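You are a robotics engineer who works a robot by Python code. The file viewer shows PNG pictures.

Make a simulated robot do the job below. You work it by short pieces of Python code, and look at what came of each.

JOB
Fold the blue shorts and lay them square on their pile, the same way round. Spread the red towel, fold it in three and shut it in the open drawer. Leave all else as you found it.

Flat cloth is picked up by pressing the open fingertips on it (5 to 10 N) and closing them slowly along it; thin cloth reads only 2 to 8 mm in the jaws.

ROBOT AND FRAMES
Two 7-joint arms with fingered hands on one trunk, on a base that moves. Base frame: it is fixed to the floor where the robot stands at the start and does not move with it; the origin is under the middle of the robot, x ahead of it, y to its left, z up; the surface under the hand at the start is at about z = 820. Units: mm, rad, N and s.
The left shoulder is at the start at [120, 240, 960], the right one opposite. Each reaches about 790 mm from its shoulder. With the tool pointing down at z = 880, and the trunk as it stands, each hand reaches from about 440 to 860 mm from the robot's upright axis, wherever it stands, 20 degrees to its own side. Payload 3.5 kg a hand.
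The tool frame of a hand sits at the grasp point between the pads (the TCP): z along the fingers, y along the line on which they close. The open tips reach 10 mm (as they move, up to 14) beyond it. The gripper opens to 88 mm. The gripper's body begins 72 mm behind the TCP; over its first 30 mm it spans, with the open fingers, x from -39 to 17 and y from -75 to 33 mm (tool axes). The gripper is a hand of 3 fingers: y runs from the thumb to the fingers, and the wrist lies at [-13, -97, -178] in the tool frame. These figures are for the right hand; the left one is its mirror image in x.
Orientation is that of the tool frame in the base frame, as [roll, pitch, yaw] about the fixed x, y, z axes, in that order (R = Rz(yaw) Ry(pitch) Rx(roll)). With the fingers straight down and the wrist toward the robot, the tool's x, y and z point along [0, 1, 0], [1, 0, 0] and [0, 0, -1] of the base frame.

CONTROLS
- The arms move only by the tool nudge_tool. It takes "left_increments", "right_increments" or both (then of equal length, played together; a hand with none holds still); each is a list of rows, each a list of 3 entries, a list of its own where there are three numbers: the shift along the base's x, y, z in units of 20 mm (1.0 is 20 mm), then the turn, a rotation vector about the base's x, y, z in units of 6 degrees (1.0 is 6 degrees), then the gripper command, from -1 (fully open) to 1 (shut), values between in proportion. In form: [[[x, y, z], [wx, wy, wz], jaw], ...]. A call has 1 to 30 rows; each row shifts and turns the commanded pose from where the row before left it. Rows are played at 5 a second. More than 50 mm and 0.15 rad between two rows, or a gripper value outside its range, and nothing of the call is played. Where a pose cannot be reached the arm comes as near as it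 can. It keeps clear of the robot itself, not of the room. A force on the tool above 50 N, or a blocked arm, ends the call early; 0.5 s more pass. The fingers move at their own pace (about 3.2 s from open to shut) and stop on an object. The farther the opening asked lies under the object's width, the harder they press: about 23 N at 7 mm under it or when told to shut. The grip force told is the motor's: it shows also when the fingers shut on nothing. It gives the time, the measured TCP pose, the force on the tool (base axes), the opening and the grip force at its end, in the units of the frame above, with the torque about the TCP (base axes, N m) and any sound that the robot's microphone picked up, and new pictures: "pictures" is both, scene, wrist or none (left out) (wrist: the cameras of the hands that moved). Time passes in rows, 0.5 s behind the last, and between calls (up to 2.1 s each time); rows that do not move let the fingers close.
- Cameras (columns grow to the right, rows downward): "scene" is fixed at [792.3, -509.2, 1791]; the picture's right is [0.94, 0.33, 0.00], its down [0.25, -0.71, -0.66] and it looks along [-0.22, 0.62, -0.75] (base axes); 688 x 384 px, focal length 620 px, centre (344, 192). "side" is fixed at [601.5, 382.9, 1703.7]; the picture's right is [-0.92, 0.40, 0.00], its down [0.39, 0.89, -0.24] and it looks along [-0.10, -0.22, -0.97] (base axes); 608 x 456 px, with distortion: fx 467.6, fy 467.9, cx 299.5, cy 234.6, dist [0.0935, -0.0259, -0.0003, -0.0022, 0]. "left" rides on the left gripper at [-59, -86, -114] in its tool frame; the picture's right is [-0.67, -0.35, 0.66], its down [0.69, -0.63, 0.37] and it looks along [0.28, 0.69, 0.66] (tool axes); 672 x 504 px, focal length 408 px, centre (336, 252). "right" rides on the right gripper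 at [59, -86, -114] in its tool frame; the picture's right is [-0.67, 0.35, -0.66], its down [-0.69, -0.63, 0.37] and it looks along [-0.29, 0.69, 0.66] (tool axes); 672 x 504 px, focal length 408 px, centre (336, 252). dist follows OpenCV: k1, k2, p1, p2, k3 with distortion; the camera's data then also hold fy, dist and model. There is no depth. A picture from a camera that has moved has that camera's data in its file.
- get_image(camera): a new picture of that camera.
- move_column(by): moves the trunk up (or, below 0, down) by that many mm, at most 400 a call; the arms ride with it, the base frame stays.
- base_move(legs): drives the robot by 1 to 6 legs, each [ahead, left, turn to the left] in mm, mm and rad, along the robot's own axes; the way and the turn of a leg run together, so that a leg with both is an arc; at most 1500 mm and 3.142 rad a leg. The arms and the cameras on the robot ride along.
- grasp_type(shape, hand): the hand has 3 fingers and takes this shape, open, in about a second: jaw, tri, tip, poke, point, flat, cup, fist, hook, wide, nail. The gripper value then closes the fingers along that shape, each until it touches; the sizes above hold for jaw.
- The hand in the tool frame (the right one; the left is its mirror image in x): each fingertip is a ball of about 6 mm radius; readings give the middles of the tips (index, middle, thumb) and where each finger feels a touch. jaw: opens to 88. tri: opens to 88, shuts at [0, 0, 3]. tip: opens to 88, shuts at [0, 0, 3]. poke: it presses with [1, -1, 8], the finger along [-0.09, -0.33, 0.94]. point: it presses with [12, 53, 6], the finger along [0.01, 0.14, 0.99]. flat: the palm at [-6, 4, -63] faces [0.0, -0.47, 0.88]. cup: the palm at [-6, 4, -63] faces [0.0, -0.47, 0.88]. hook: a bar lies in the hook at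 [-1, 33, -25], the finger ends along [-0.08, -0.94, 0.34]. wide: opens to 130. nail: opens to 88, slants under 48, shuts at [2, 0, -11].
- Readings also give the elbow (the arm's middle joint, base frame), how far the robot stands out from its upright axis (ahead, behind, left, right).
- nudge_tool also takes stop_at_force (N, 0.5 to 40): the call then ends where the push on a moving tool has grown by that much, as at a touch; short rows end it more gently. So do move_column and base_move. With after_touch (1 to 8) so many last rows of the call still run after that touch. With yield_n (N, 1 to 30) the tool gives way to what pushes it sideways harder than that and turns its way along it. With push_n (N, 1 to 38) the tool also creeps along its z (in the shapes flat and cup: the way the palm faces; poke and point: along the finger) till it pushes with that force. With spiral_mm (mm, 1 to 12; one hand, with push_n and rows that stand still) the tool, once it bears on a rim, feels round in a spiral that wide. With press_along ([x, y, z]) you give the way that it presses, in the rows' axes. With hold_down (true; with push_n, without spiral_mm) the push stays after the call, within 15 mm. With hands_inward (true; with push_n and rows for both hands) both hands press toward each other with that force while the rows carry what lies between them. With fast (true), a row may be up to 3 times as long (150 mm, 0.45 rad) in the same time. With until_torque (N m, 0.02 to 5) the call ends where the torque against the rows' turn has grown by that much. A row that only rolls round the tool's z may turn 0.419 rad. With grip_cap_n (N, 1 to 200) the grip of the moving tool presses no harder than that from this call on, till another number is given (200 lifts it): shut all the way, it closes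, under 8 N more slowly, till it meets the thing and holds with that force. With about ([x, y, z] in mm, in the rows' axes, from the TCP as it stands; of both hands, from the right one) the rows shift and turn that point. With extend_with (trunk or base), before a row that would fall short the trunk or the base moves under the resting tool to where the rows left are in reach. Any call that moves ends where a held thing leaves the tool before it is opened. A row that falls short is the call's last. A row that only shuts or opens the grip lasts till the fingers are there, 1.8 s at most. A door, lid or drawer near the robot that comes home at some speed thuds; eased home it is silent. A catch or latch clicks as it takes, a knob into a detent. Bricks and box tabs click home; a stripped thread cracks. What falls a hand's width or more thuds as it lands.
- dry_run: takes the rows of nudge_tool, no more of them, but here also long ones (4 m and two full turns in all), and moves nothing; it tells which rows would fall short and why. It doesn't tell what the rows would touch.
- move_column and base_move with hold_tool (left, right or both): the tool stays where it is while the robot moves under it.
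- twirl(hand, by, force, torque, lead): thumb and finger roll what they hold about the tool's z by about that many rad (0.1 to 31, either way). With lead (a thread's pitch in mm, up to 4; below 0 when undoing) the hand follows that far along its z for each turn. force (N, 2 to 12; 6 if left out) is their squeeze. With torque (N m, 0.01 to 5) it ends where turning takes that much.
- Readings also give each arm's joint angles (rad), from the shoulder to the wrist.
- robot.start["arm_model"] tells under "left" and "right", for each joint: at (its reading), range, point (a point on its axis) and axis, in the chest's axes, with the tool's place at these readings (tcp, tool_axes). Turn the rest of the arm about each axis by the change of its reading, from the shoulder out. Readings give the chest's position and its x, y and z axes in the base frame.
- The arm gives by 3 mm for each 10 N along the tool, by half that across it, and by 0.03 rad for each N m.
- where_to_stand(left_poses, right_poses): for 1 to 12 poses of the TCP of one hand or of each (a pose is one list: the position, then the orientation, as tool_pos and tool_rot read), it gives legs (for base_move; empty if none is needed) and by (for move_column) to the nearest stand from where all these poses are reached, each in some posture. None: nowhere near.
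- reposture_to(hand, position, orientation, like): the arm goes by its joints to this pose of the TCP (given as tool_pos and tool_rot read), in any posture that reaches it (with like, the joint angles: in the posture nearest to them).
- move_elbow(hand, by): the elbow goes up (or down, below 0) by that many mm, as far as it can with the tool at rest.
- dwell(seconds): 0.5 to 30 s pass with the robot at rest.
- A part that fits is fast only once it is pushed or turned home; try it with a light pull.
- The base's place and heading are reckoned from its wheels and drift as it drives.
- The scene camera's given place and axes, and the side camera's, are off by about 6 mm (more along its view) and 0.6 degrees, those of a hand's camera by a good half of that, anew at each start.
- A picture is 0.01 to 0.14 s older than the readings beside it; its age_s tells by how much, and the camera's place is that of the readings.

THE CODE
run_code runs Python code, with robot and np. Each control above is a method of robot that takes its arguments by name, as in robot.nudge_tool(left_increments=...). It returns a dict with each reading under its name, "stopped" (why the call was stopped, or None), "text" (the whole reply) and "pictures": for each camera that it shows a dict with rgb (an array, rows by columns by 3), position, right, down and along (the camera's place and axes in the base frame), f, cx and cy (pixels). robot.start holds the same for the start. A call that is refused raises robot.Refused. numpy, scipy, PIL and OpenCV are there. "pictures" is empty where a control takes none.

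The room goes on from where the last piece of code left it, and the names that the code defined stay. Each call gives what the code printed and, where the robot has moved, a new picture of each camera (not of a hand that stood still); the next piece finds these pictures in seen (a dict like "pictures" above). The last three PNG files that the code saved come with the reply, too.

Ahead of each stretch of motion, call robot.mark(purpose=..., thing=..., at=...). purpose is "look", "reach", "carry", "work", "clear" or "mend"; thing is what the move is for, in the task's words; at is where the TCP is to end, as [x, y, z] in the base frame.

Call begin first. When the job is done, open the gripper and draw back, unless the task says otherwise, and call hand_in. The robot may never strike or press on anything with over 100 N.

Request:
begin()

```text
The code runs in /workdir/runs/start0.
t: 0.0
left_tool_pos: [431.6, 358.0, 957.2]
left_tool_rot: [-3.136, 0.0, 1.574]
left_ft_force: [0.0, 0.0, 0.0]
left_moment: [0.0, 0.0, 0.0]
left_finger_gap: 87.7
left_grasp_force: 0.1
left_shape: jaw
left_fingertips: [[-5.8, 49.2, 1.9], [8.6, 50.1, 2.8], [0.1, -50.0, 0.6]]
left_joint angles: [-0.019, 1.632, 1.077, 2.251, 2.234, -1.915, 1.351]
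left_elbow: [149.0, 539.0, 995.0]
right_tool_pos: [519.8, -124.2, 966.5]
right_tool_rot: [-3.142, -0.002, 1.567]
right_ft_force: [0.0, 0.0, 0.0]
right_moment: [0.0, 0.0, 0.0]
right_finger_gap: 87.6
right_grasp_force: 0.1
right_shape: jaw
right_fingertips: [[4.4, 48.8, 2.0], [-9.4, 50.3, 3.3], [0.3, -50.1, 1.8]]
right_joint angles: [2.412, 1.286, -1.456, 2.147, -2.175, 1.737, -2.262]
right_elbow: [339.0, -412.0, 1130.0]
trunk travel left (down, up): [-71.0, 384.0]
robot x, y, heading: [-2.8, -3.0, -0.0]
stands out: [580.0, 250.0, 610.0, 480.0]
chest position: [85.4, 0.4, 975.0]
chest axes: [[0.9258, -0.0002, -0.3779], [0.0, 1.0, -0.0004], [0.3779, 0.0004, 0.9258]]
at 0 s; pictures: scene, right, left, side
```

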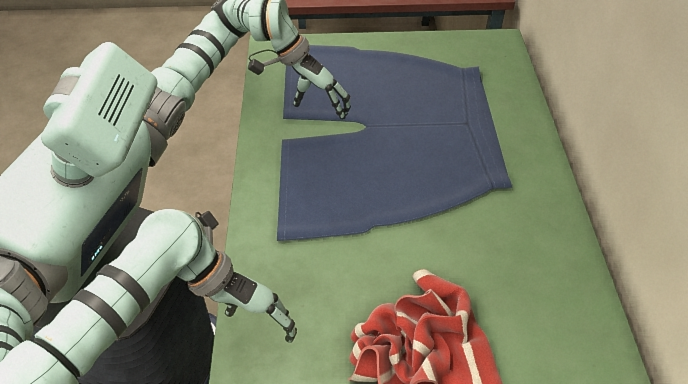

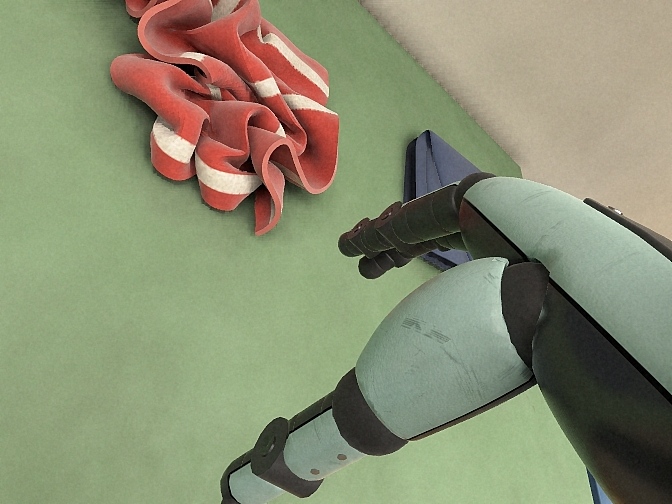

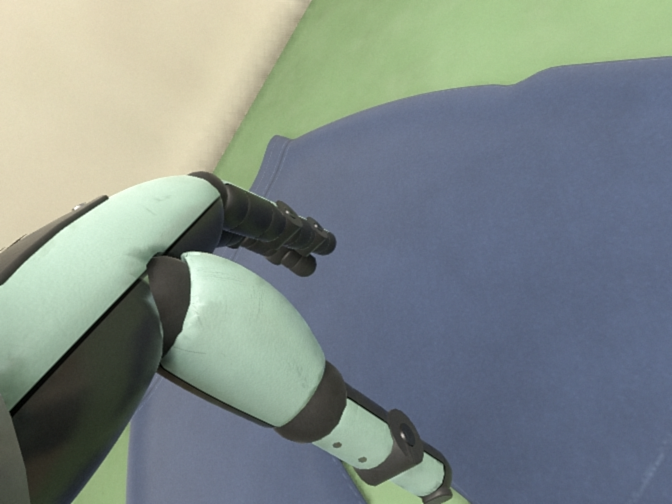

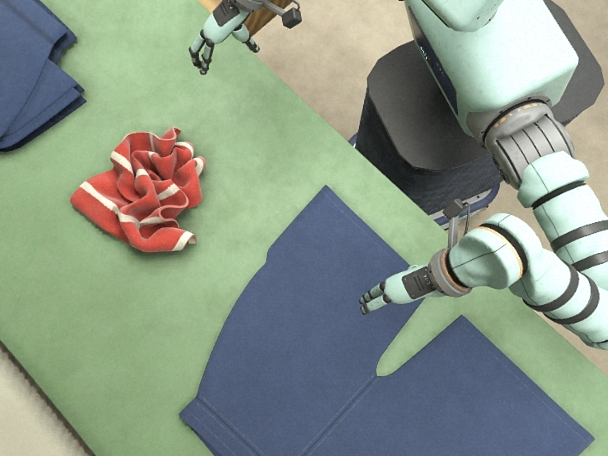

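```python
import numpy as np, cv2, json
from PIL import Image
S=robot.start
print(S.keys())
for k,v in S['pictures'].items():
    print(k,{a:(b if a!='rgb' else b.shape) for a,b in v.items()})
print(S['arm_model'])
def proj(c,P):
    P=np.asarray(P,float); d=P-np.array(c['position'])
    x=d@np.array(c['right']); y=d@np.array(c['down']); z=d@np.array(c['along'])
    x=x/z;y=y/z
    if c.get('dist') is not None:
        k1,k2,p1,p2,k3=c['dist']; r2=x*x+y*y
        f=1+k1*r2+k2*r2*r2+k3*r2**3
        x,y=x*f+2*p1*x*y+p2*(r2+2*x*x), y*f+p1*(r2+2*y*y)+2*p2*x*y
    return np.stack([c['f']*x+c['cx'], c.get('fy',c['f'])*y+c['cy']],-1), z
def ray(c,u,v):
    x=(u-c['cx'])/c['f']; y=(v-c['cy'])/c.get('fy',c['f'])
    if c.get('dist') is not None:
        K=np.array([[c['f'],0,c['cx']],[0,c.get('fy',c['f']),c['cy']],[0,0,1.]])
        x,y=cv2.undistortPoints(np.array([[[u,v]]],float),K,np.array(c['dist'],float))[0,0]
    d=x*np.array(c['right'])+y*np.array(c['down'])+np.array(c['along'])
    return np.array(c['position'],float), d/np.linalg.norm(d)
def hit(c,u,v,z=820):
    o,d=ray(c,u,v); return o+d*(z-o[2])/d[2]
def tri(obs):
    A=np.zeros((3,3));b=np.zeros(3);R=[]
    for c,u,v in obs:
        o,d=ray(c,u,v);M=np.eye(3)-np.outer(d,d);A+=M;b+=M@o;R.append((M,o))
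    p=np.linalg.solve(A,b); return p,[np.linalg.norm(M@(p-o)) for M,o in R]
def ortho(c,x0=200,x1=1200,y0=-900,y1=900,z=820,s=0.8,grid=100):
    # up = +x, left=+y
    H=int((x1-x0)*s);W=int((y1-y0)*s)
    yy,xx=np.meshgrid(y1-np.arange(W)/s,x1-np.arange(H)/s)
    uv,zz=proj(c,np.stack([xx,yy,np.full_like(xx,z)],-1))
    d=np.stack([xx,yy,np.full_like(xx,z)],-1)-np.array(c['position'])
    bad=(zz<=0)|(np.linalg.norm(d,axis=-1)>1.7*zz)
    uv[bad]=-100
    im=cv2.remap(np.ascontiguousarray(c['rgb']),uv[...,0].astype('f'),uv[...,1].astype('f'),cv2.INTER_CUBIC)
    if grid:
        o=im.copy()
        for x in range(int(np.ceil(x0/grid))*grid,int(x1)+1,grid):
            r=int((x1-x)*s);cv2.line(o,(0,r),(W,r),(255,255,0),1)
        for y in range(int(np.ceil(y0/grid))*grid,int(y1)+1,grid):
            q=int((y1-y)*s);cv2.line(o,(q,0),(q,H),(255,255,0),1)
        im=cv2.addWeighted(im,.75,o,.25,0)
        for x in range(int(np.ceil(x0/grid))*grid,int(x1)+1,grid):
            r=int((x1-x)*s);cv2.putText(im,str(x),(2,r-2),0,.4,(255,255,255),1)
        for y in range(int(np.ceil(y0/grid))*grid,int(y1)+1,grid):
            q=int((y1-y)*s);cv2.putText(im,str(y),(q+2,12),0,.4,(255,255,255),1)
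    return im
def save(im,n): Image.fromarray(im).save(n)
def up(c,n,k=2,box=None):
    im=c['rgb'] if isinstance(c,dict) else c
    if box: im=im[box[1]:box[3],box[0]:box[2]]
    save(cv2.resize(np.ascontiguousarray(im),None,fx=k,fy=k,interpolation=cv2.INTER_CUBIC),n)
P0=S['pictures']
save(ortho(P0['scene']),'o1.png');save(ortho(P0['side']),'o2.png');save(ortho(P0['right']),'o3.png')
```

```text
dict_keys(['stopped', 'text', 't', 'left_tool_pos', 'left_tool_rot', 'left_ft_force', 'left_moment', 'left_finger_gap', 'left_grasp_force', 'left_shape', 'left_fingertips', 'left_joint angles', 'left_elbow', 'right_tool_pos', 'right_tool_rot', 'right_ft_force', 'right_moment', 'right_finger_gap', 'right_grasp_force', 'right_shape', 'right_fingertips', 'right_joint angles', 'right_elbow', 'trunk travel left (down, up)', 'robot x, y, heading', 'stands out', 'chest position', 'chest axes', 'pictures', 'arm_model'])
scene {'position': array([ 792.3, -509.2, 1791. ]), 'right': array([0.9442, 0.3293, 0.    ]), 'down': array([ 0.248 , -0.7112, -0.6577]), 'along': array([-0.2166,  0.621 , -0.7533]), 'f': 619.8, 'cx': 344.0, 'cy': 192.0, 'age_s': 0.038, 'rgb': (384, 688, 3)}
right {'position': array([ 433.7,  -65.4, 1079.8]), 'right': array([ 0.3466, -0.6723,  0.6541]), 'down': array([-0.6319, -0.6828, -0.3669]), 'along': array([ 0.6933, -0.2862, -0.6615]), 'f': 408.1, 'cx': 336.0, 'cy': 252.0, 'age_s': 0.049, 'rgb': (504, 672, 3)}
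left {'position': array([ 346.5,  299.1, 1071.4]), 'right': array([-0.3499, -0.6709, -0.6538]), 'down': array([-0.6332,  0.6838, -0.3628]), 'along': array([ 0.6904,  0.287 , -0.664 ]), 'f': 408.1, 'cx': 336.0, 'cy': 252.0, 'age_s': 0.045, 'rgb': (504, 672, 3)}
side {'position': array([ 601.5,  382.9, 1703.7]), 'right': array([-0.9172,  0.3984,  0.    ]), 'down': array([ 0.3867,  0.8903, -0.2403]), 'along': array([-0.0957, -0.2204, -0.9707]), 'f': 467.6, 'cx': 299.5, 'cy': 234.6, 'fy': 467.9, 'dist': array([ 0.0935, -0.0259, -0.0003, -0.0022,  0.    ]), 'model': 'radial', 'age_s': 0.039, 'rgb': (456, 608, 3)}
{'left': {'at': [-0.0185, 1.63223, 1.07774, 2.2513, 2.23385, -1.91428, 1.35106], 'range': [[-1.15192, 2.96706], [-0.40143, 2.56563], [-2.56563, 2.56563], [0.03491, 2.51327], [-2.86234, 2.86234], [-2.86234, 2.86234], [-3.00197, 3.00197]], 'point': [[38.3, 172.6, -0.9], [37.9, 240.0, -0.9], [37.5, 330.2, 4.7], [50.6, 539.1, 42.9], [94.2, 499.4, 118.5], [168.5, 369.6, 242.7], [215.6, 369.7, 214.4]], 'axis': [[0.0007, -0.9552, -0.2959], [0.9999, 0.0056, -0.0157], [0.0047, -0.9981, -0.0617], [0.8732, 0.0341, -0.4862], [-0.3817, 0.6681, -0.6387], [-0.8631, -0.1914, -0.4674], [-0.8576, -0.0019, 0.5143]], 'slides': [False, False, False, False, False, False, False], 'tcp': [325.0, 357.2, 114.2], 'tool_axes': [[-0.0026, 1.0, -0.0007], [0.9269, 0.0027, 0.3754], [0.3754, 0.0004, -0.9269]]}, 'right': {'at': [2.4117, 1.28561, -1.45526, 2.14641, -2.17398, 1.73695, -2.2623], 'range': [[-1.15192, 2.96706], [-0.40143, 2.56563], [-2.56563, 2.56563], [0.03491, 2.51327], [-2.86234, 2.86234], [-2.86234, 2.86234], [-3.00197, 3.00197]], 'point': [[38.3, -173.4, -1.0], [51.6, -230.5, 32.2], [84.7, -291.5, 90.0], [175.5, -412.7, 239.4], [209.1, -328.1, 269.5], [246.1, -137.7, 283.6], [293.4,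 -137.8, 255.6]], 'axis': [[-0.0005, -0.9555, 0.2952], [0.7466, -0.1967, -0.6355], [0.367, -0.675, 0.6401], [-0.8056, 0.1134, 0.5815], [0.1903, 0.979, 0.0728], [0.0909, 0.5548, -0.827], [0.8599, -0.0003, -0.5105]], 'slides': [False, False, False, False, False, False, False], 'tcp': [403.3, -125.0, 155.9], 'tool_axes': [[0.0023, 1.0, 0.0033], [0.9252, -0.0034, 0.3795], [0.3795, 0.0022, -0.9252]]}}
at 0 s; pictures: o1.png, o2.png, o3.png
```

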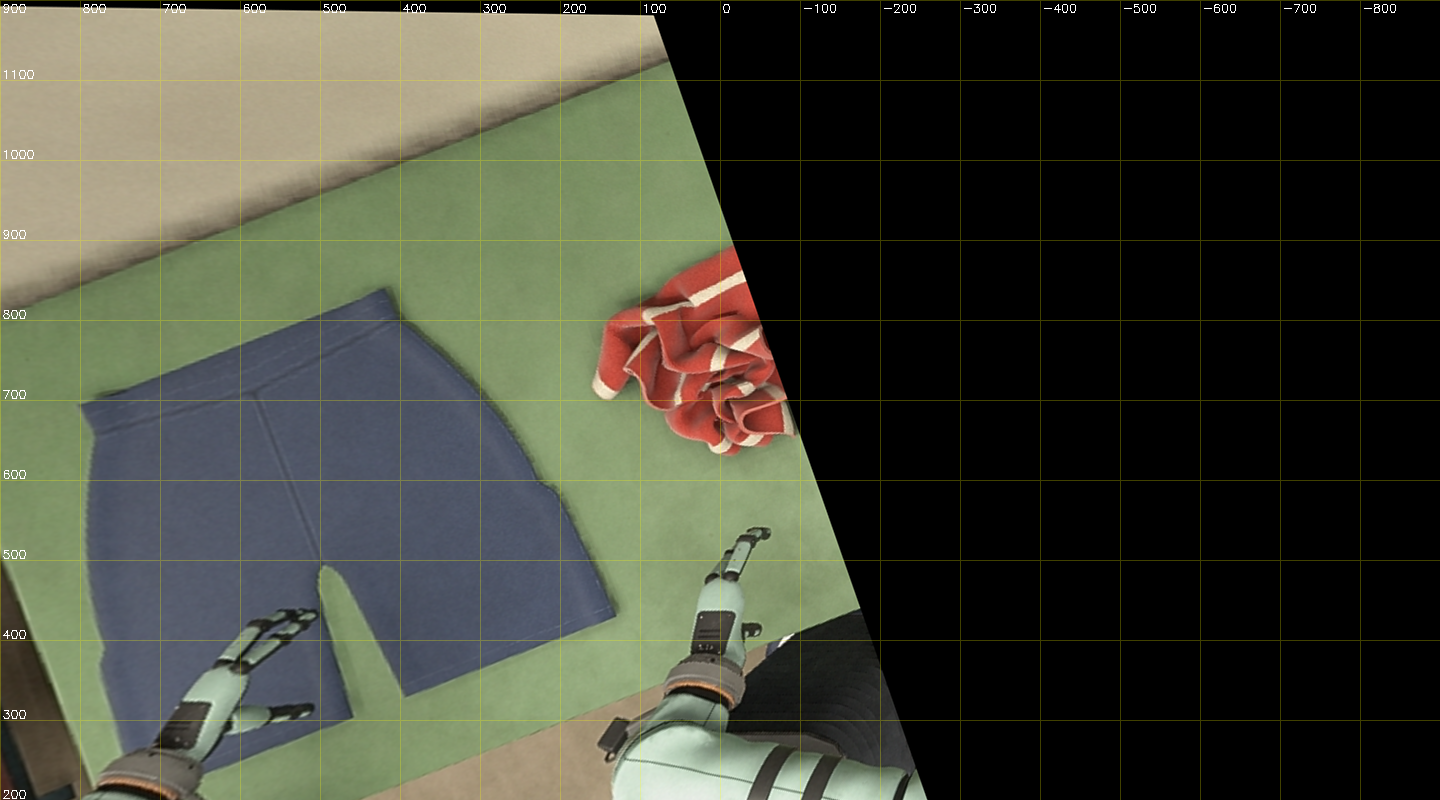

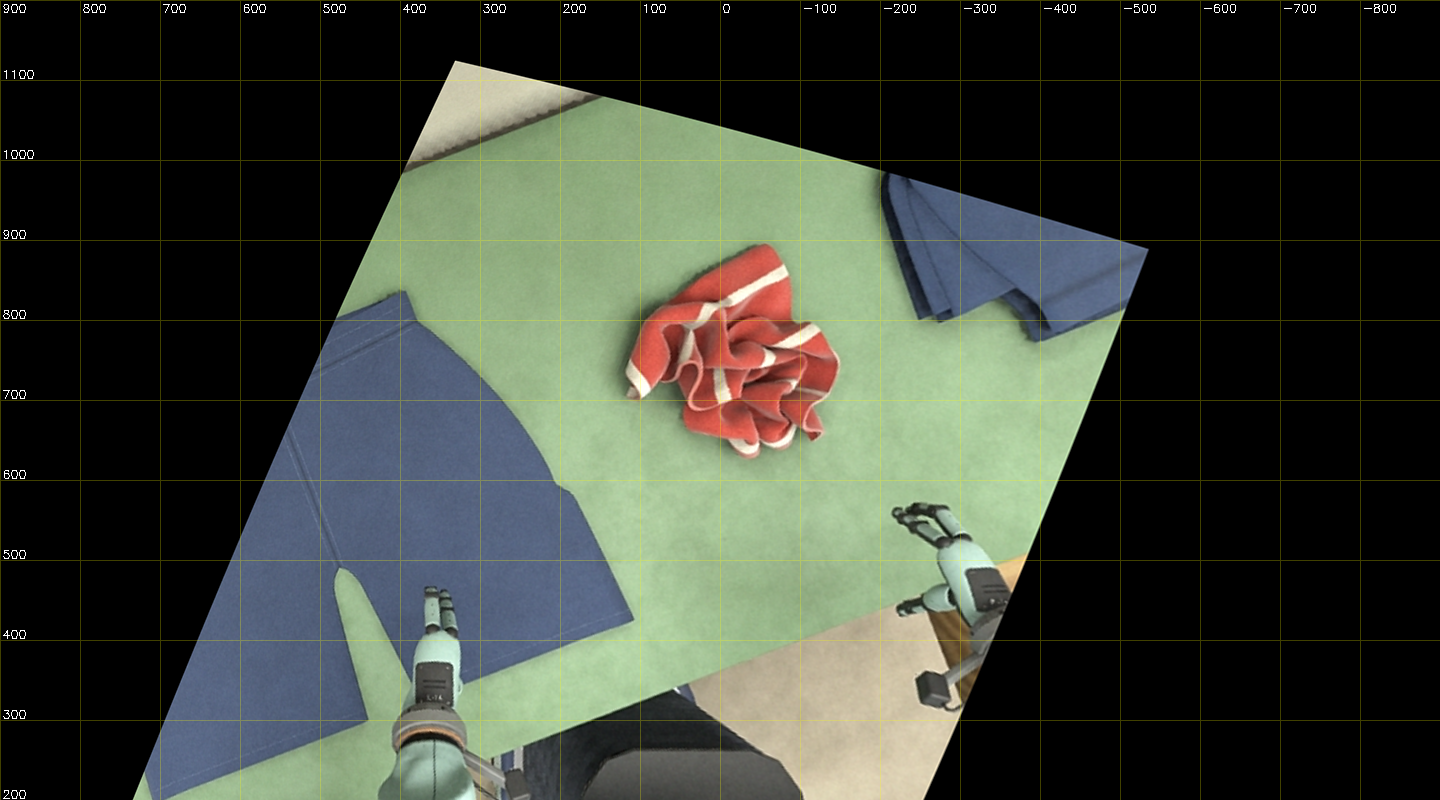

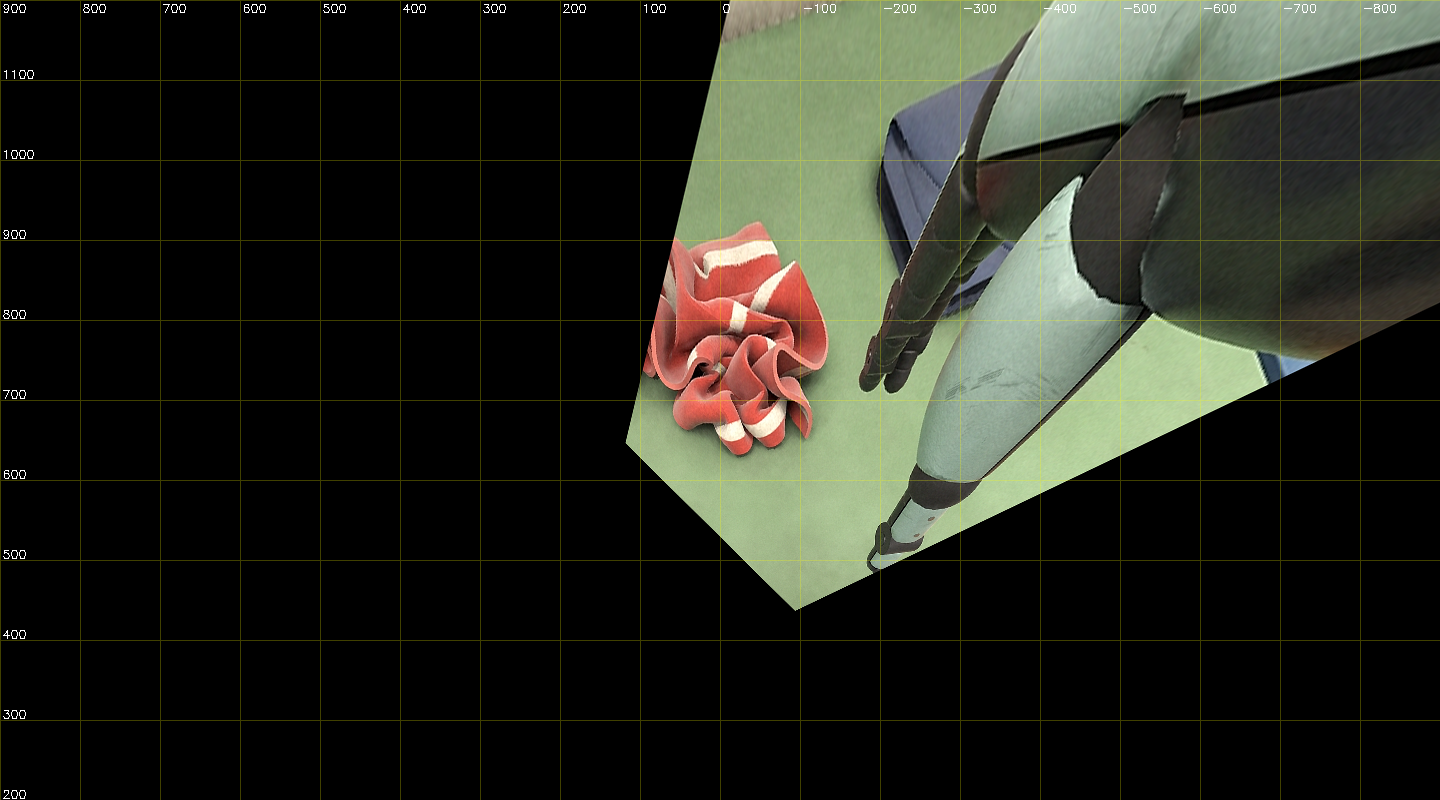

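```python
up(P0['side'],'a.png',5,(0,0,310,190)); up(P0['scene'],'b.png',2); up(P0['side'],'c.png',2)
```

```text
at 0 s; pictures: a.png, b.png, c.png
```

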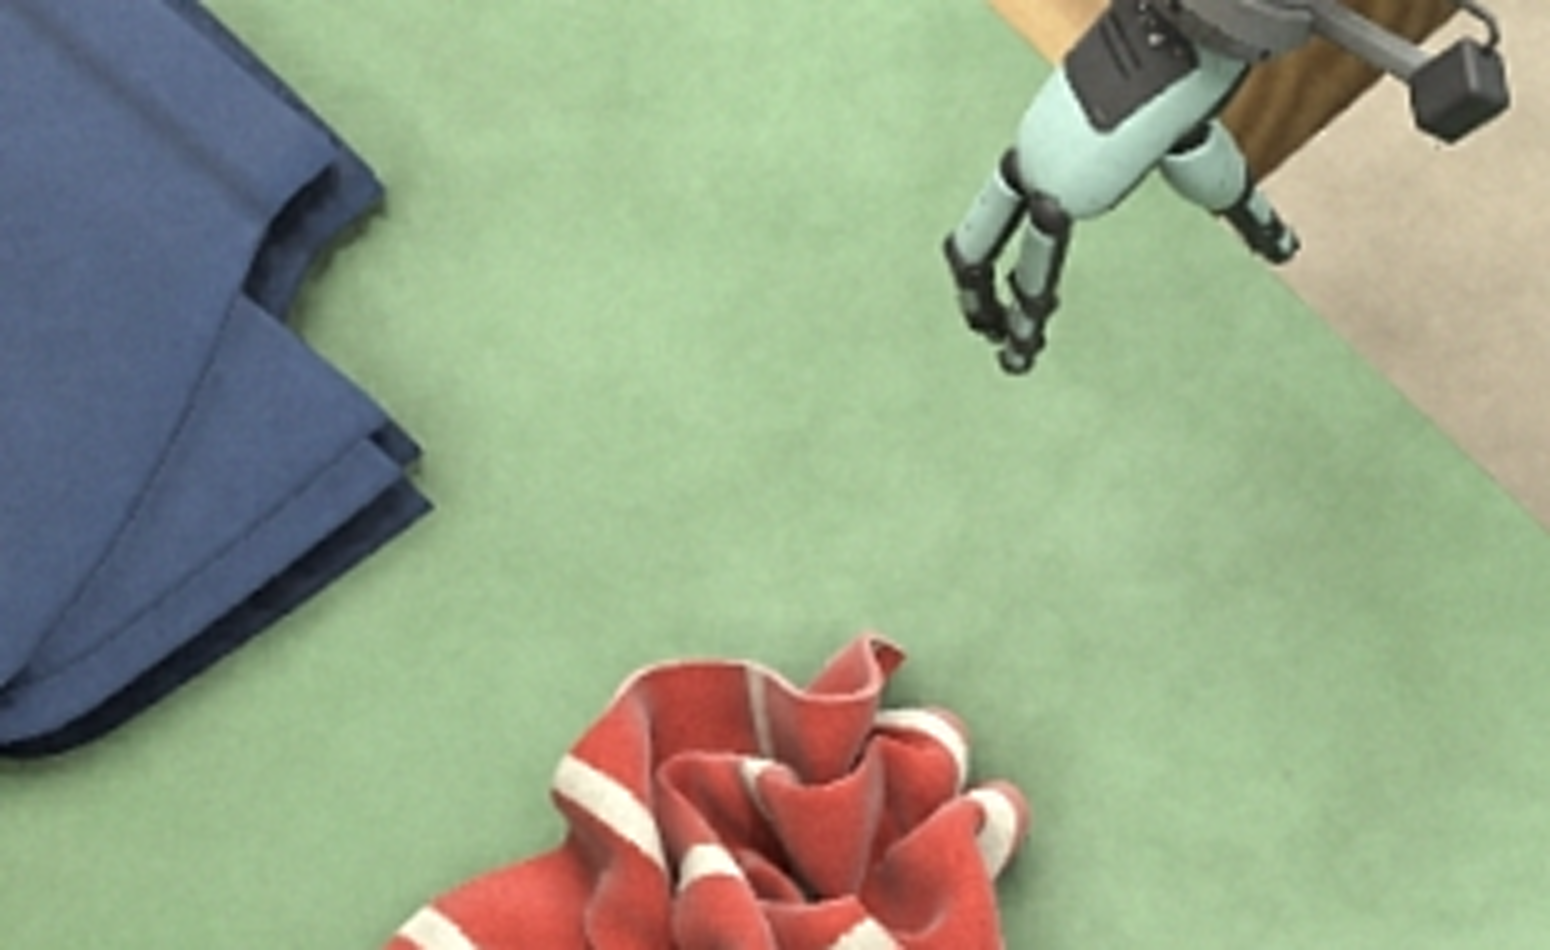

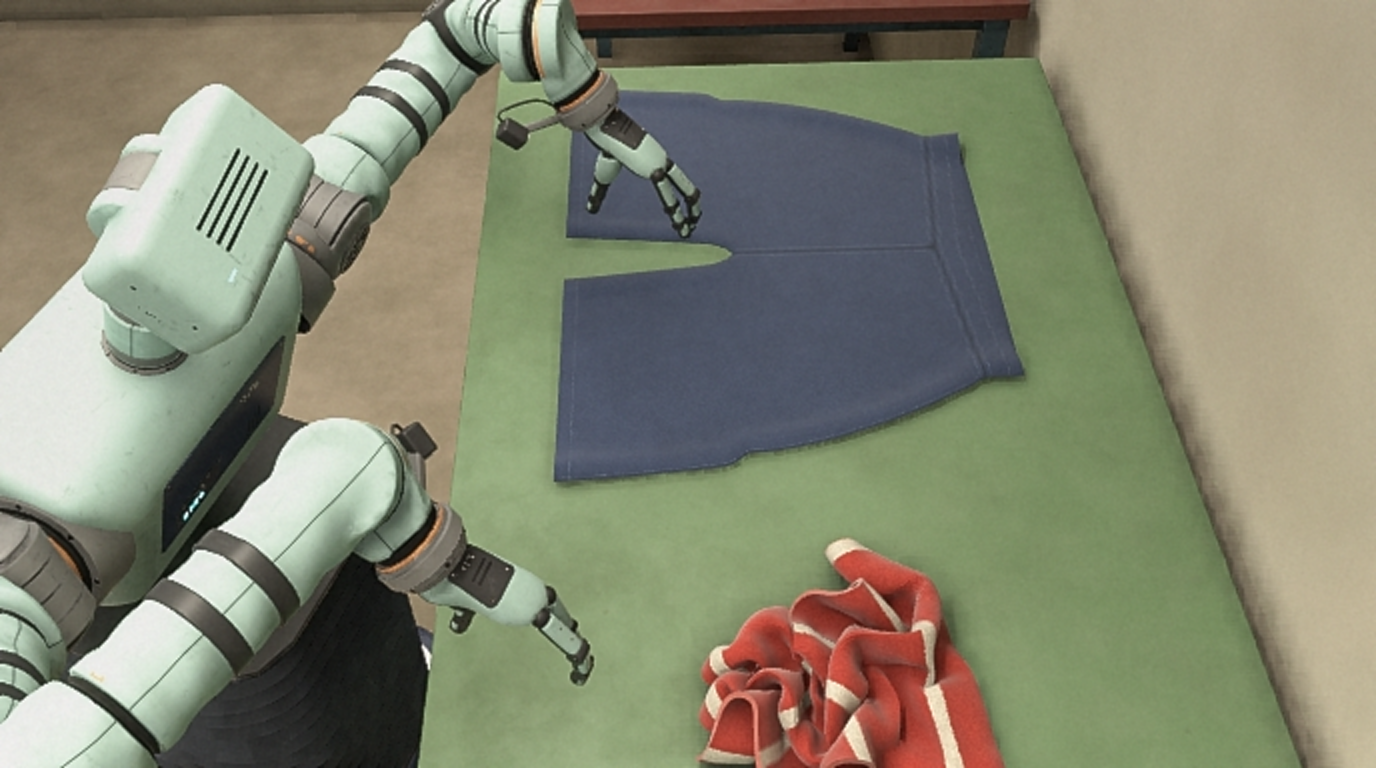

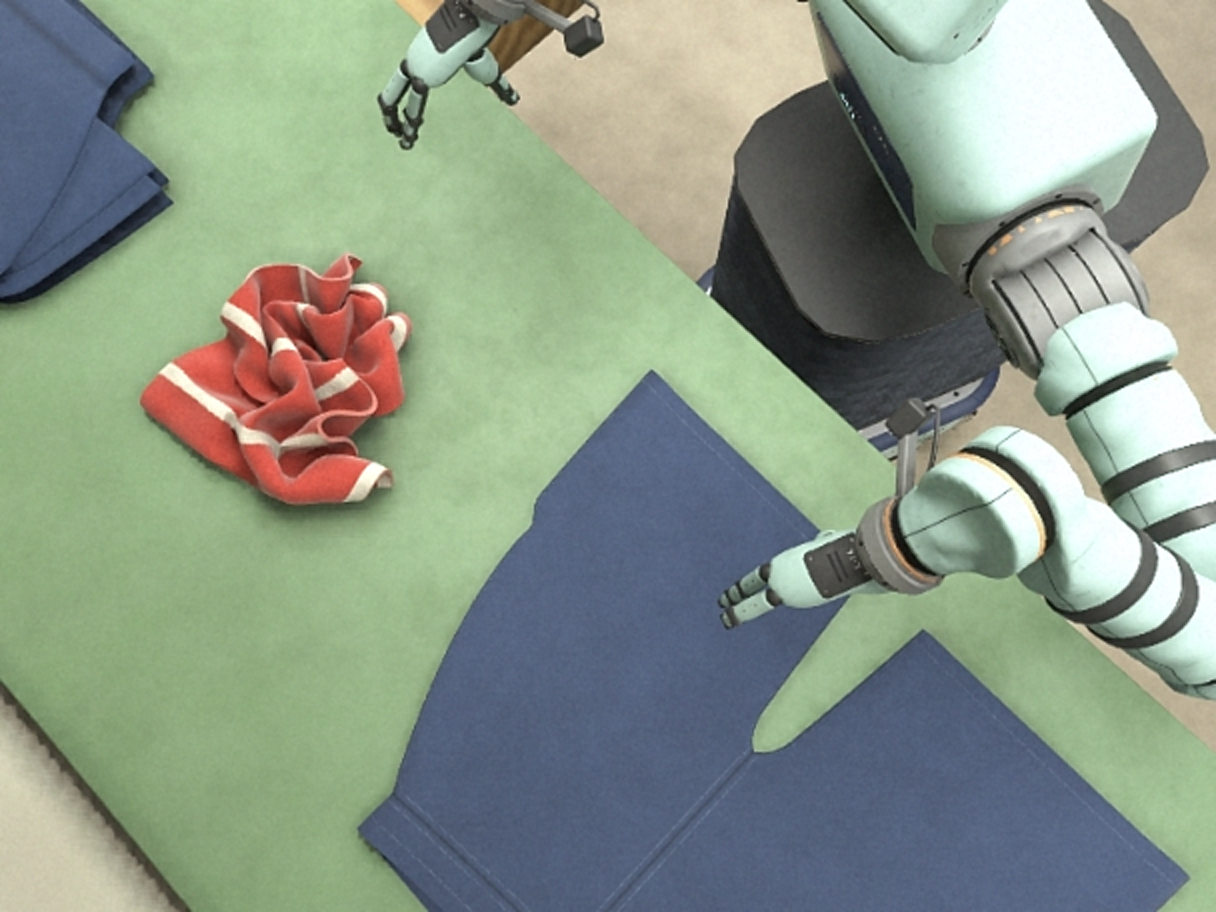

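```python
from scipy.spatial.transform import Rotation as Rot
def RM(rpy): return Rot.from_euler('xyz',rpy).as_matrix()
def tips(r,h): return np.array(r[h+'_tool_pos'])+np.array(r[h+'_fingertips'])@RM(r[h+'_tool_rot']).T
def crops(items,n,k=8,w=24):
    ims=[]
    for c,u,v,marks in items:
        im=cv2.copyMakeBorder(np.ascontiguousarray(c['rgb']),60,60,60,60,cv2.BORDER_CONSTANT)
        u0=int(round(u))-w;v0=int(round(v))-w
        cr=cv2.resize(im[v0+60:v0+60+2*w,u0+60:u0+60+2*w],None,fx=k,fy=k,interpolation=cv2.INTER_CUBIC)
        for m in marks:
            cv2.drawMarker(cr,(int((m[0]-u0+.5)*k),int((m[1]-v0+.5)*k)),(255,255,0),cv2.MARKER_CROSS,9,1)
        cv2.putText(cr,f'{u0},{v0}',(2,12),0,.45,(255,255,255),1)
        ims.append(cr)
    while len(ims)%4: ims.append(np.zeros_like(ims[0]))
    save(np.vstack([np.hstack(ims[i:i+4]) for i in range(0,len(ims),4)]),n)
it=[]
for cam in ['scene','side']:
    for h in ['left','right']:
        uv,_=proj(P0[cam],tips(S,h)); print(cam,h,uv.round(1).tolist())
        it.append((P0[cam],*uv[0],uv)); it.append((P0[cam],*uv[2],uv))
crops(it,'a.png')
pts={'hemRo':[('scene',277.3,240.5),('side',326,184.5)],
'hemLi':[('scene',283,118),('side',461.5,314.5)],
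'crotch':[('scene',366,126.5),('side',376,375.5)],
'waistR':[('scene',512.3,187.5),('side',178.5,414),('left',275,135)],
'notch':[('scene',370,230),('side',266.5,262),('left',518,84)]}
for k,o in pts.items():
    print(k,tri([(P0[c],u,v) for c,u,v in o]),[hit(P0[c],u,v).round() for c,u,v in o])
```

```text
scene left [[338.8, 121.5], [341.6, 117.3], [293.5, 108.1]]
scene right [[287.6, 335.5], [284.9, 344.3], [225.8, 317.9]]
side left [[361.5, 301.4], [364.8, 310.1], [419.4, 279.8]]
side right [[202.2, 73.0], [198.7, 67.2], [253.7, 51.6]]
hemRo (array([434.05785348, 116.52562778, 840.6532994 ]), [np.float64(5.150494511012361), np.float64(5.150494511012285)]) [array([432., 130., 820.]), array([425., 109., 820.])]
hemLi (array([310.70813718, 440.18870721, 840.32567556]), [np.float64(3.469885360897145), np.float64(3.469885360897103)]) [array([304., 460., 820.]), array([300., 441., 820.])]
crotch (array([497.89430033, 474.49911295, 840.43913413]), [np.float64(3.436181323316949), np.float64(3.436181323316888)]) [array([495., 496., 820.]), array([492., 476., 820.])]
waistR (array([836.24985404, 399.33534631, 831.32626576]), [np.float64(7.865774578544532), np.float64(5.80719494075062), np.float64(4.415973716522964)]) [array([842., 419., 820.]), array([837., 394., 820.]), array([849., 403., 820.])]
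notch (array([593.84371645, 208.80408128, 823.5488663 ]), [np.float64(2.6203575831018613), np.float64(1.4157205818771679), np.float64(2.1522924122739204)]) [array([594., 214., 820.]), array([594., 207., 820.]), array([594., 208., 820.])]
at 0 s; pictures: a.png
```

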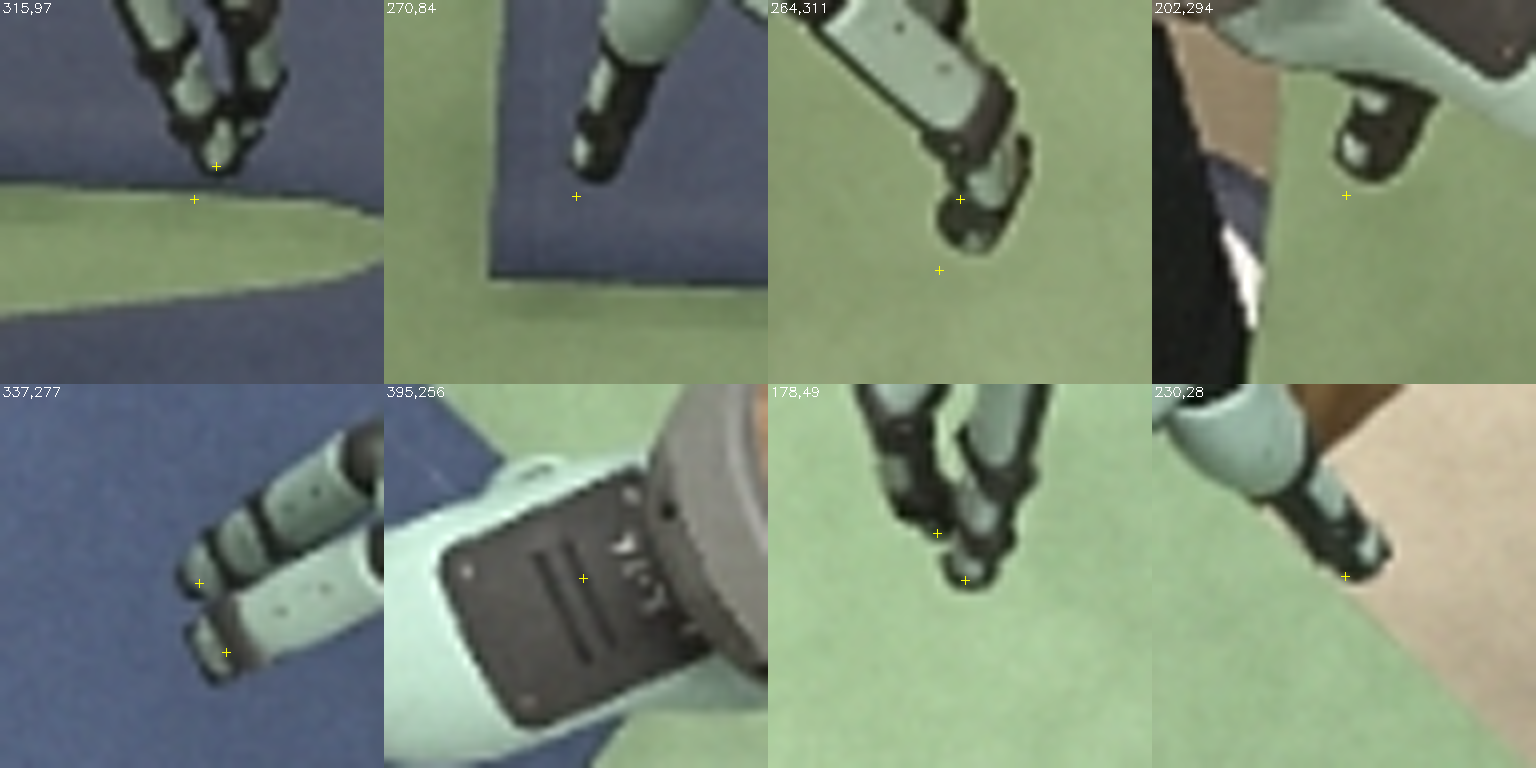

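```python
from scipy.optimize import least_squares
def adj(c,p):
    R=Rot.from_rotvec(p[3:6]).as_matrix(); d=dict(c); d['position']=np.array(c['position'])+p[:3]
    for k in ['right','down','along']: d[k]=R@np.array(c[k])
    return d
TL,TR=tips(S,'left'),tips(S,'right')
known=[('scene',TL[0],341.8,116.3),('scene',TL[2],296,103.8),('scene',TR[1],288.5,338.8),('scene',TR[2],228.8,312.8),
('side',TL[0],361.8,300.3),('side',TL[1],363.4,310.4),('side',TR[0],203,71.5),('side',TR[2],255.8,49.3)]
del pts['notch']
it=[]
for k,o in pts.items():
    for c,u,v in o: it.append((P0[c],u,v,[(u,v)]))
crops(it,'a.png',k=10,w=16)
```

```text
at 0 s; pictures: a.png
```

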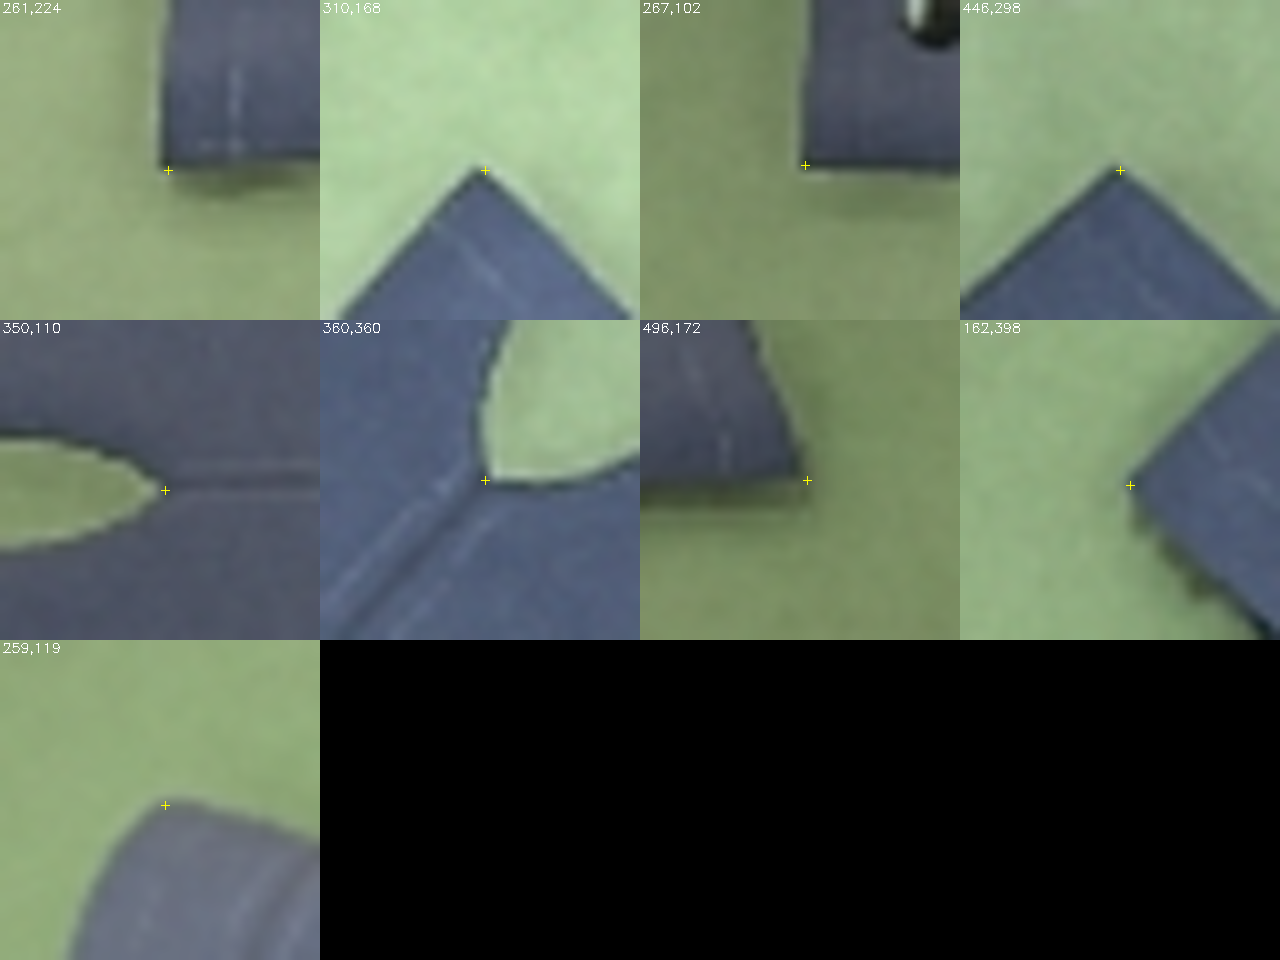

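```python
pts={'hemRo':[('scene',276.6,240.0),('side',325.4,184.0)],
'hemLi':[('scene',282.8,118),('side',461.2,314.0)],
'crotch':[('scene',365.6,126.3),('side',376.4,375.4)],
'waistR':[('scene',512,187.2),('side',178.5,413.8),('left',274.8,134.2)],
'notch':[('scene',367,232.3),('side',267,263),('left',516,85)]}
names=list(pts); cams=['scene','side','left']
def res(x):
    C={c:adj(P0[c],x[6*i:6*i+6]) for i,c in enumerate(cams)}
    r=[]
    for i,c in enumerate(cams):
        s=1 if c!='left' else .55
        r+=list(x[6*i:6*i+3]/(5*s))+list(x[6*i+3:6*i+6]/(0.008*s))
    zt=x[18]; r.append((zt-823)/8)
    for c,P,u,v in known: r+=list((proj(C[c],P)[0]-[u,v])/0.8)
    for j,k in enumerate(names):
        P=np.r_[x[19+2*j:21+2*j],zt]
        for c,u,v in pts[k]: r+=list((proj(C[c],P)[0]-[u,v])/(0.6 if k!='notch' else 2))
    return np.array(r)
x0=np.r_[np.zeros(18),823,np.concatenate([hit(P0[pts[k][0][0]],*pts[k][0][1:])[:2] for k in names])]
so=least_squares(res,x0,x_scale='jac'); print(so.x.round(3), so.fun[19:].round(1))
CAL={'scene':so.x[:6],'side':so.x[6:12]}
def cam(p,n): return adj(p[n],CAL[n]) if n in CAL else p[n]
sc,sd=cam(P0,'scene'),cam(P0,'side')
for u,v in [(250,35),(230,200),(211,380),(518,29),(580,192),(652,380)]: print('scene',hit(sc,u,v,820).round())
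for u,v in [(199,0),(300,94),(440,225),(607,374)]: print('side',hit(sd,u,v,820).round())
```

```text
[ 2.59200e+00 -3.06800e+00 -2.67200e+00 -5.00000e-03  5.00000e-03
  3.00000e-03 -4.11800e+00 -2.40000e-02 -1.33600e+00  2.00000e-03
 -6.00000e-03  6.00000e-03  6.40000e-02 -2.07100e+00  2.20000e-01
 -3.00000e-03  2.00000e-03  0.00000e+00  8.26367e+02  4.30245e+02
  1.12771e+02  3.04255e+02  4.39365e+02  4.92671e+02  4.76015e+02
  8.35741e+02  3.97320e+02  5.90036e+02  2.07404e+02] [ 0.1  0.9  0.8  0.  -0.2  0.   0.7 -0.2 -0.3  0.5  1.9 -1.2  0.3 -0.7
 -1.   0.2 -0.8  1.3  0.1  1.5 -0.5 -0.5 -0.4  0.1 -0.1 -1.  -0.4 -0.3
 -0.2  0.6 -0.2  0.3  0.1  0.3  1.6 -3.4  0.9 -1.7 -0.  -0.9]
scene [ 92. 716. 820.]
scene [297. 181. 820.]
scene [ 440. -178.  820.]
scene [759. 973. 820.]
scene [970. 437. 820.]
scene [1121.   59.  820.]
side [ 511. -378.  820.]
side [398. -92. 820.]
side [259. 274. 820.]
side [121. 626. 820.]
at 0 s; pictures: none, as the robot has not moved
```

```python
TH=np.radians(21.25); RT=Rot.from_euler('z',TH).as_matrix()
def B(p): return RT@np.asarray(p,float)      # table -> base
def T(p): return RT.T@np.asarray(p,float)    # base -> table
def tcam(c):
    d=dict(c)
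    for k in ['position','right','down','along']: d[k]=T(c[k])
    return d
def tc(p,n): return tcam(cam(p,n))
save(ortho(tc(P0,'scene'),300,1120,-400,720,824,1.2,50),'a.png'); save(ortho(tc(P0,'side'),100,1120,-900,720,824,.9,50),'b.png')
for n,(u,v) in dict(hemRo=(276.6,240),hemRi=(282.3,139.6),hemLi=(282.8,118),crotch=(365.6,126.3),waistR=(512,187.2),waistL=(478.5,66.7),notchL=(358,48)).items(): print(n,hit(tc(P0,'scene'),u,v,824).round())
print('hemLo',hit(tc(P0,'side'),595,439,824).round())
```

```text
hemRo [442. -47. 824.]
hemRi [444. 230. 824.]
hemLi [443. 301. 824.]
crotch [632. 265. 824.]
waistR [924.  70. 824.]
waistL [925. 471. 824.]
notchL [629. 560. 824.]
hemLo [441. 586. 824.]
at 0 s; pictures: a.png, b.png
```

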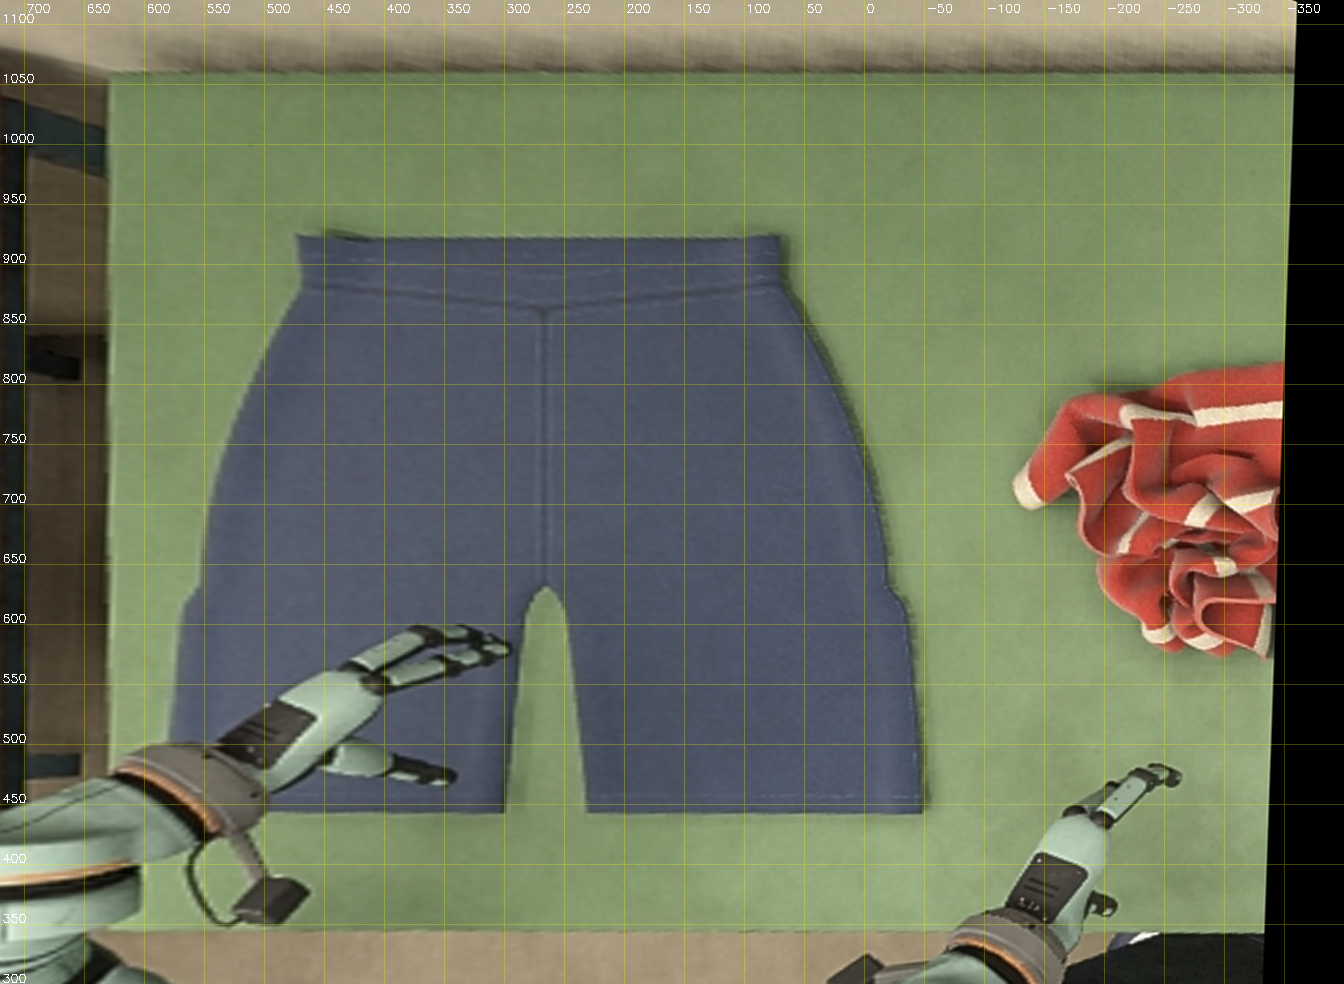

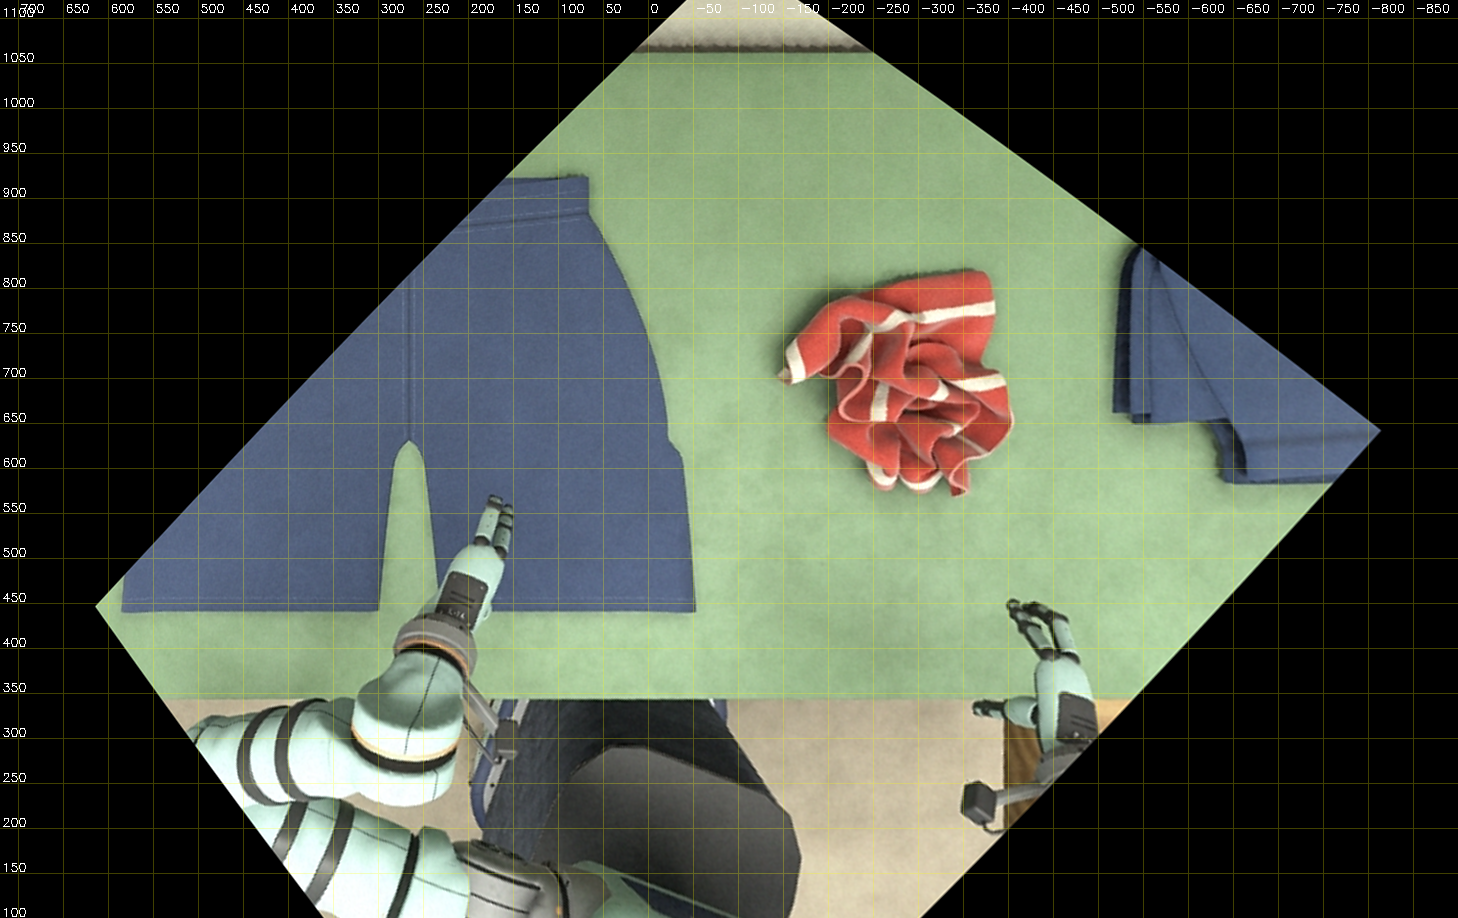

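```python
AM=S['arm_model']
def rod(a,t):
    K=np.array([[0,-a[2],a[1]],[a[2],0,-a[0]],[-a[1],a[0],0]]); return np.eye(3)+np.sin(t)*K+(1-np.cos(t))*K@K
AMn={h:dict(at=np.array(AM[h]['at']),pt=np.array(AM[h]['point']),ax=np.array(AM[h]['axis'])/np.linalg.norm(AM[h]['axis'],axis=1)[:,None],tcp=np.array(AM[h]['tcp']),R=Rot.from_matrix(np.array(AM[h]['tool_axes']).T).as_matrix(),rg=np.array(AM[h]['range'])) for h in AM}
def fk(h,q):
    m=AMn[h];R=np.eye(3);t=np.zeros(3);Ps=[];As=[]
    for i in range(7):
        Ps.append(R@m['pt'][i]+t);As.append(R@m['ax'][i])
        Ri=rod(m['ax'][i],q[i]-m['at'][i]); t=t+R@(m['pt'][i]-Ri@m['pt'][i]); R=R@Ri
    return R@m['tcp']+t,R@m['R'],np.array(Ps),np.array(As)
def ik(h,p,Rg,q0,n=60,marg=0.05):
    q=np.array(q0,float);rg=AMn[h]['rg'];mid=rg.mean(1);hw=(rg[:,1]-rg[:,0])/2
    for it in range(n):
        x,R,Ps,As=fk(h,q); e=np.r_[p-x,200*Rot.from_matrix(Rg@R.T).as_rotvec()]
        if np.linalg.norm(e)<.3 and it>2: break
        J=np.vstack([np.cross(As,x-Ps).T,200*As.T])
        if np.linalg.norm(e)>60: e=e*60/np.linalg.norm(e)
        W=np.ones(7)
        for _ in range(3):
            Jw=J*W; Ji=Jw.T@np.linalg.inv(Jw@Jw.T+100*np.eye(6)); dq=W*(Ji@e)
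            bad=((q+dq<rg[:,0]+marg)|(q+dq>rg[:,1]-marg))&(W>0)
            if not bad.any():break
            W[bad]=0
        g=-0.05*((q-mid)/hw)**5; dq=dq+W*(g-Ji@(Jw@g))
        q=np.clip(q+dq,rg[:,0]+marg,rg[:,1]-marg)
    x,R,Ps,As=fk(h,q)
    return q,np.linalg.norm(np.r_[p-x,200*Rot.from_matrix(Rg@R.T).as_rotvec()]),Ps
CP=np.array(S['chest position']);CA=np.array(S['chest axes']).T
for h in AM:
    x,R,Ps,As=fk(h,S[h+'_joint angles']); print(CP+CA@x,S[h+'_tool_pos'],(CP+Ps@CA.T).round())
R0=np.array([[0,1,0],[1,0,0],[0,0,-1.]]).T
def Rz(d): return Rot.from_euler('z',d,degrees=True).as_matrix()
def Rx(d): return Rot.from_euler('x',d,degrees=True).as_matrix()
def Ry(d): return Rot.from_euler('y',d,degrees=True).as_matrix()
def pose6(p,R): return list(map(float,B(p)))+list(map(float,Rot.from_matrix(RT@R).as_euler('xyz')))
for nm,(L,Rr) in {'L waist':([(900,95),(900,445)],[(470,-20),(470,560)]),'R waist':([(470,-20),(470,560)],[(900,95),(900,445)])}.items():
    r=robot.where_to_stand(left_poses=[pose6((*p,830),R0) for p in L],right_poses=[pose6((*p,830),R0) for p in Rr]); print(nm,r['text'] if isinstance(r,dict) and 'text' in r else r)
```

```text
[429.39764707 357.83458727 957.38339227] [431.6, 358.0, 957.2] [[ 121.  173.  960.]
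 [ 120.  240.  960.]
 [ 122.  331.  965.]
 [ 148.  540.  995.]
 [ 217.  500. 1049.]
 [ 333.  370. 1136.]
 [ 366.  370. 1092.]]
[ 517.76910046 -124.8371934   966.89913168] [519.8, -124.2, 966.5] [[ 120. -173.  960.]
 [ 145. -230.  985.]
 [ 198. -291. 1026.]
 [ 338. -412. 1130.]
 [ 381. -328. 1146.]
 [ 420. -137. 1144.]
 [ 454. -137. 1101.]]
L waist legs: None
by: None
R waist legs: None
by: None
at 0 s; pictures: scene, side
```

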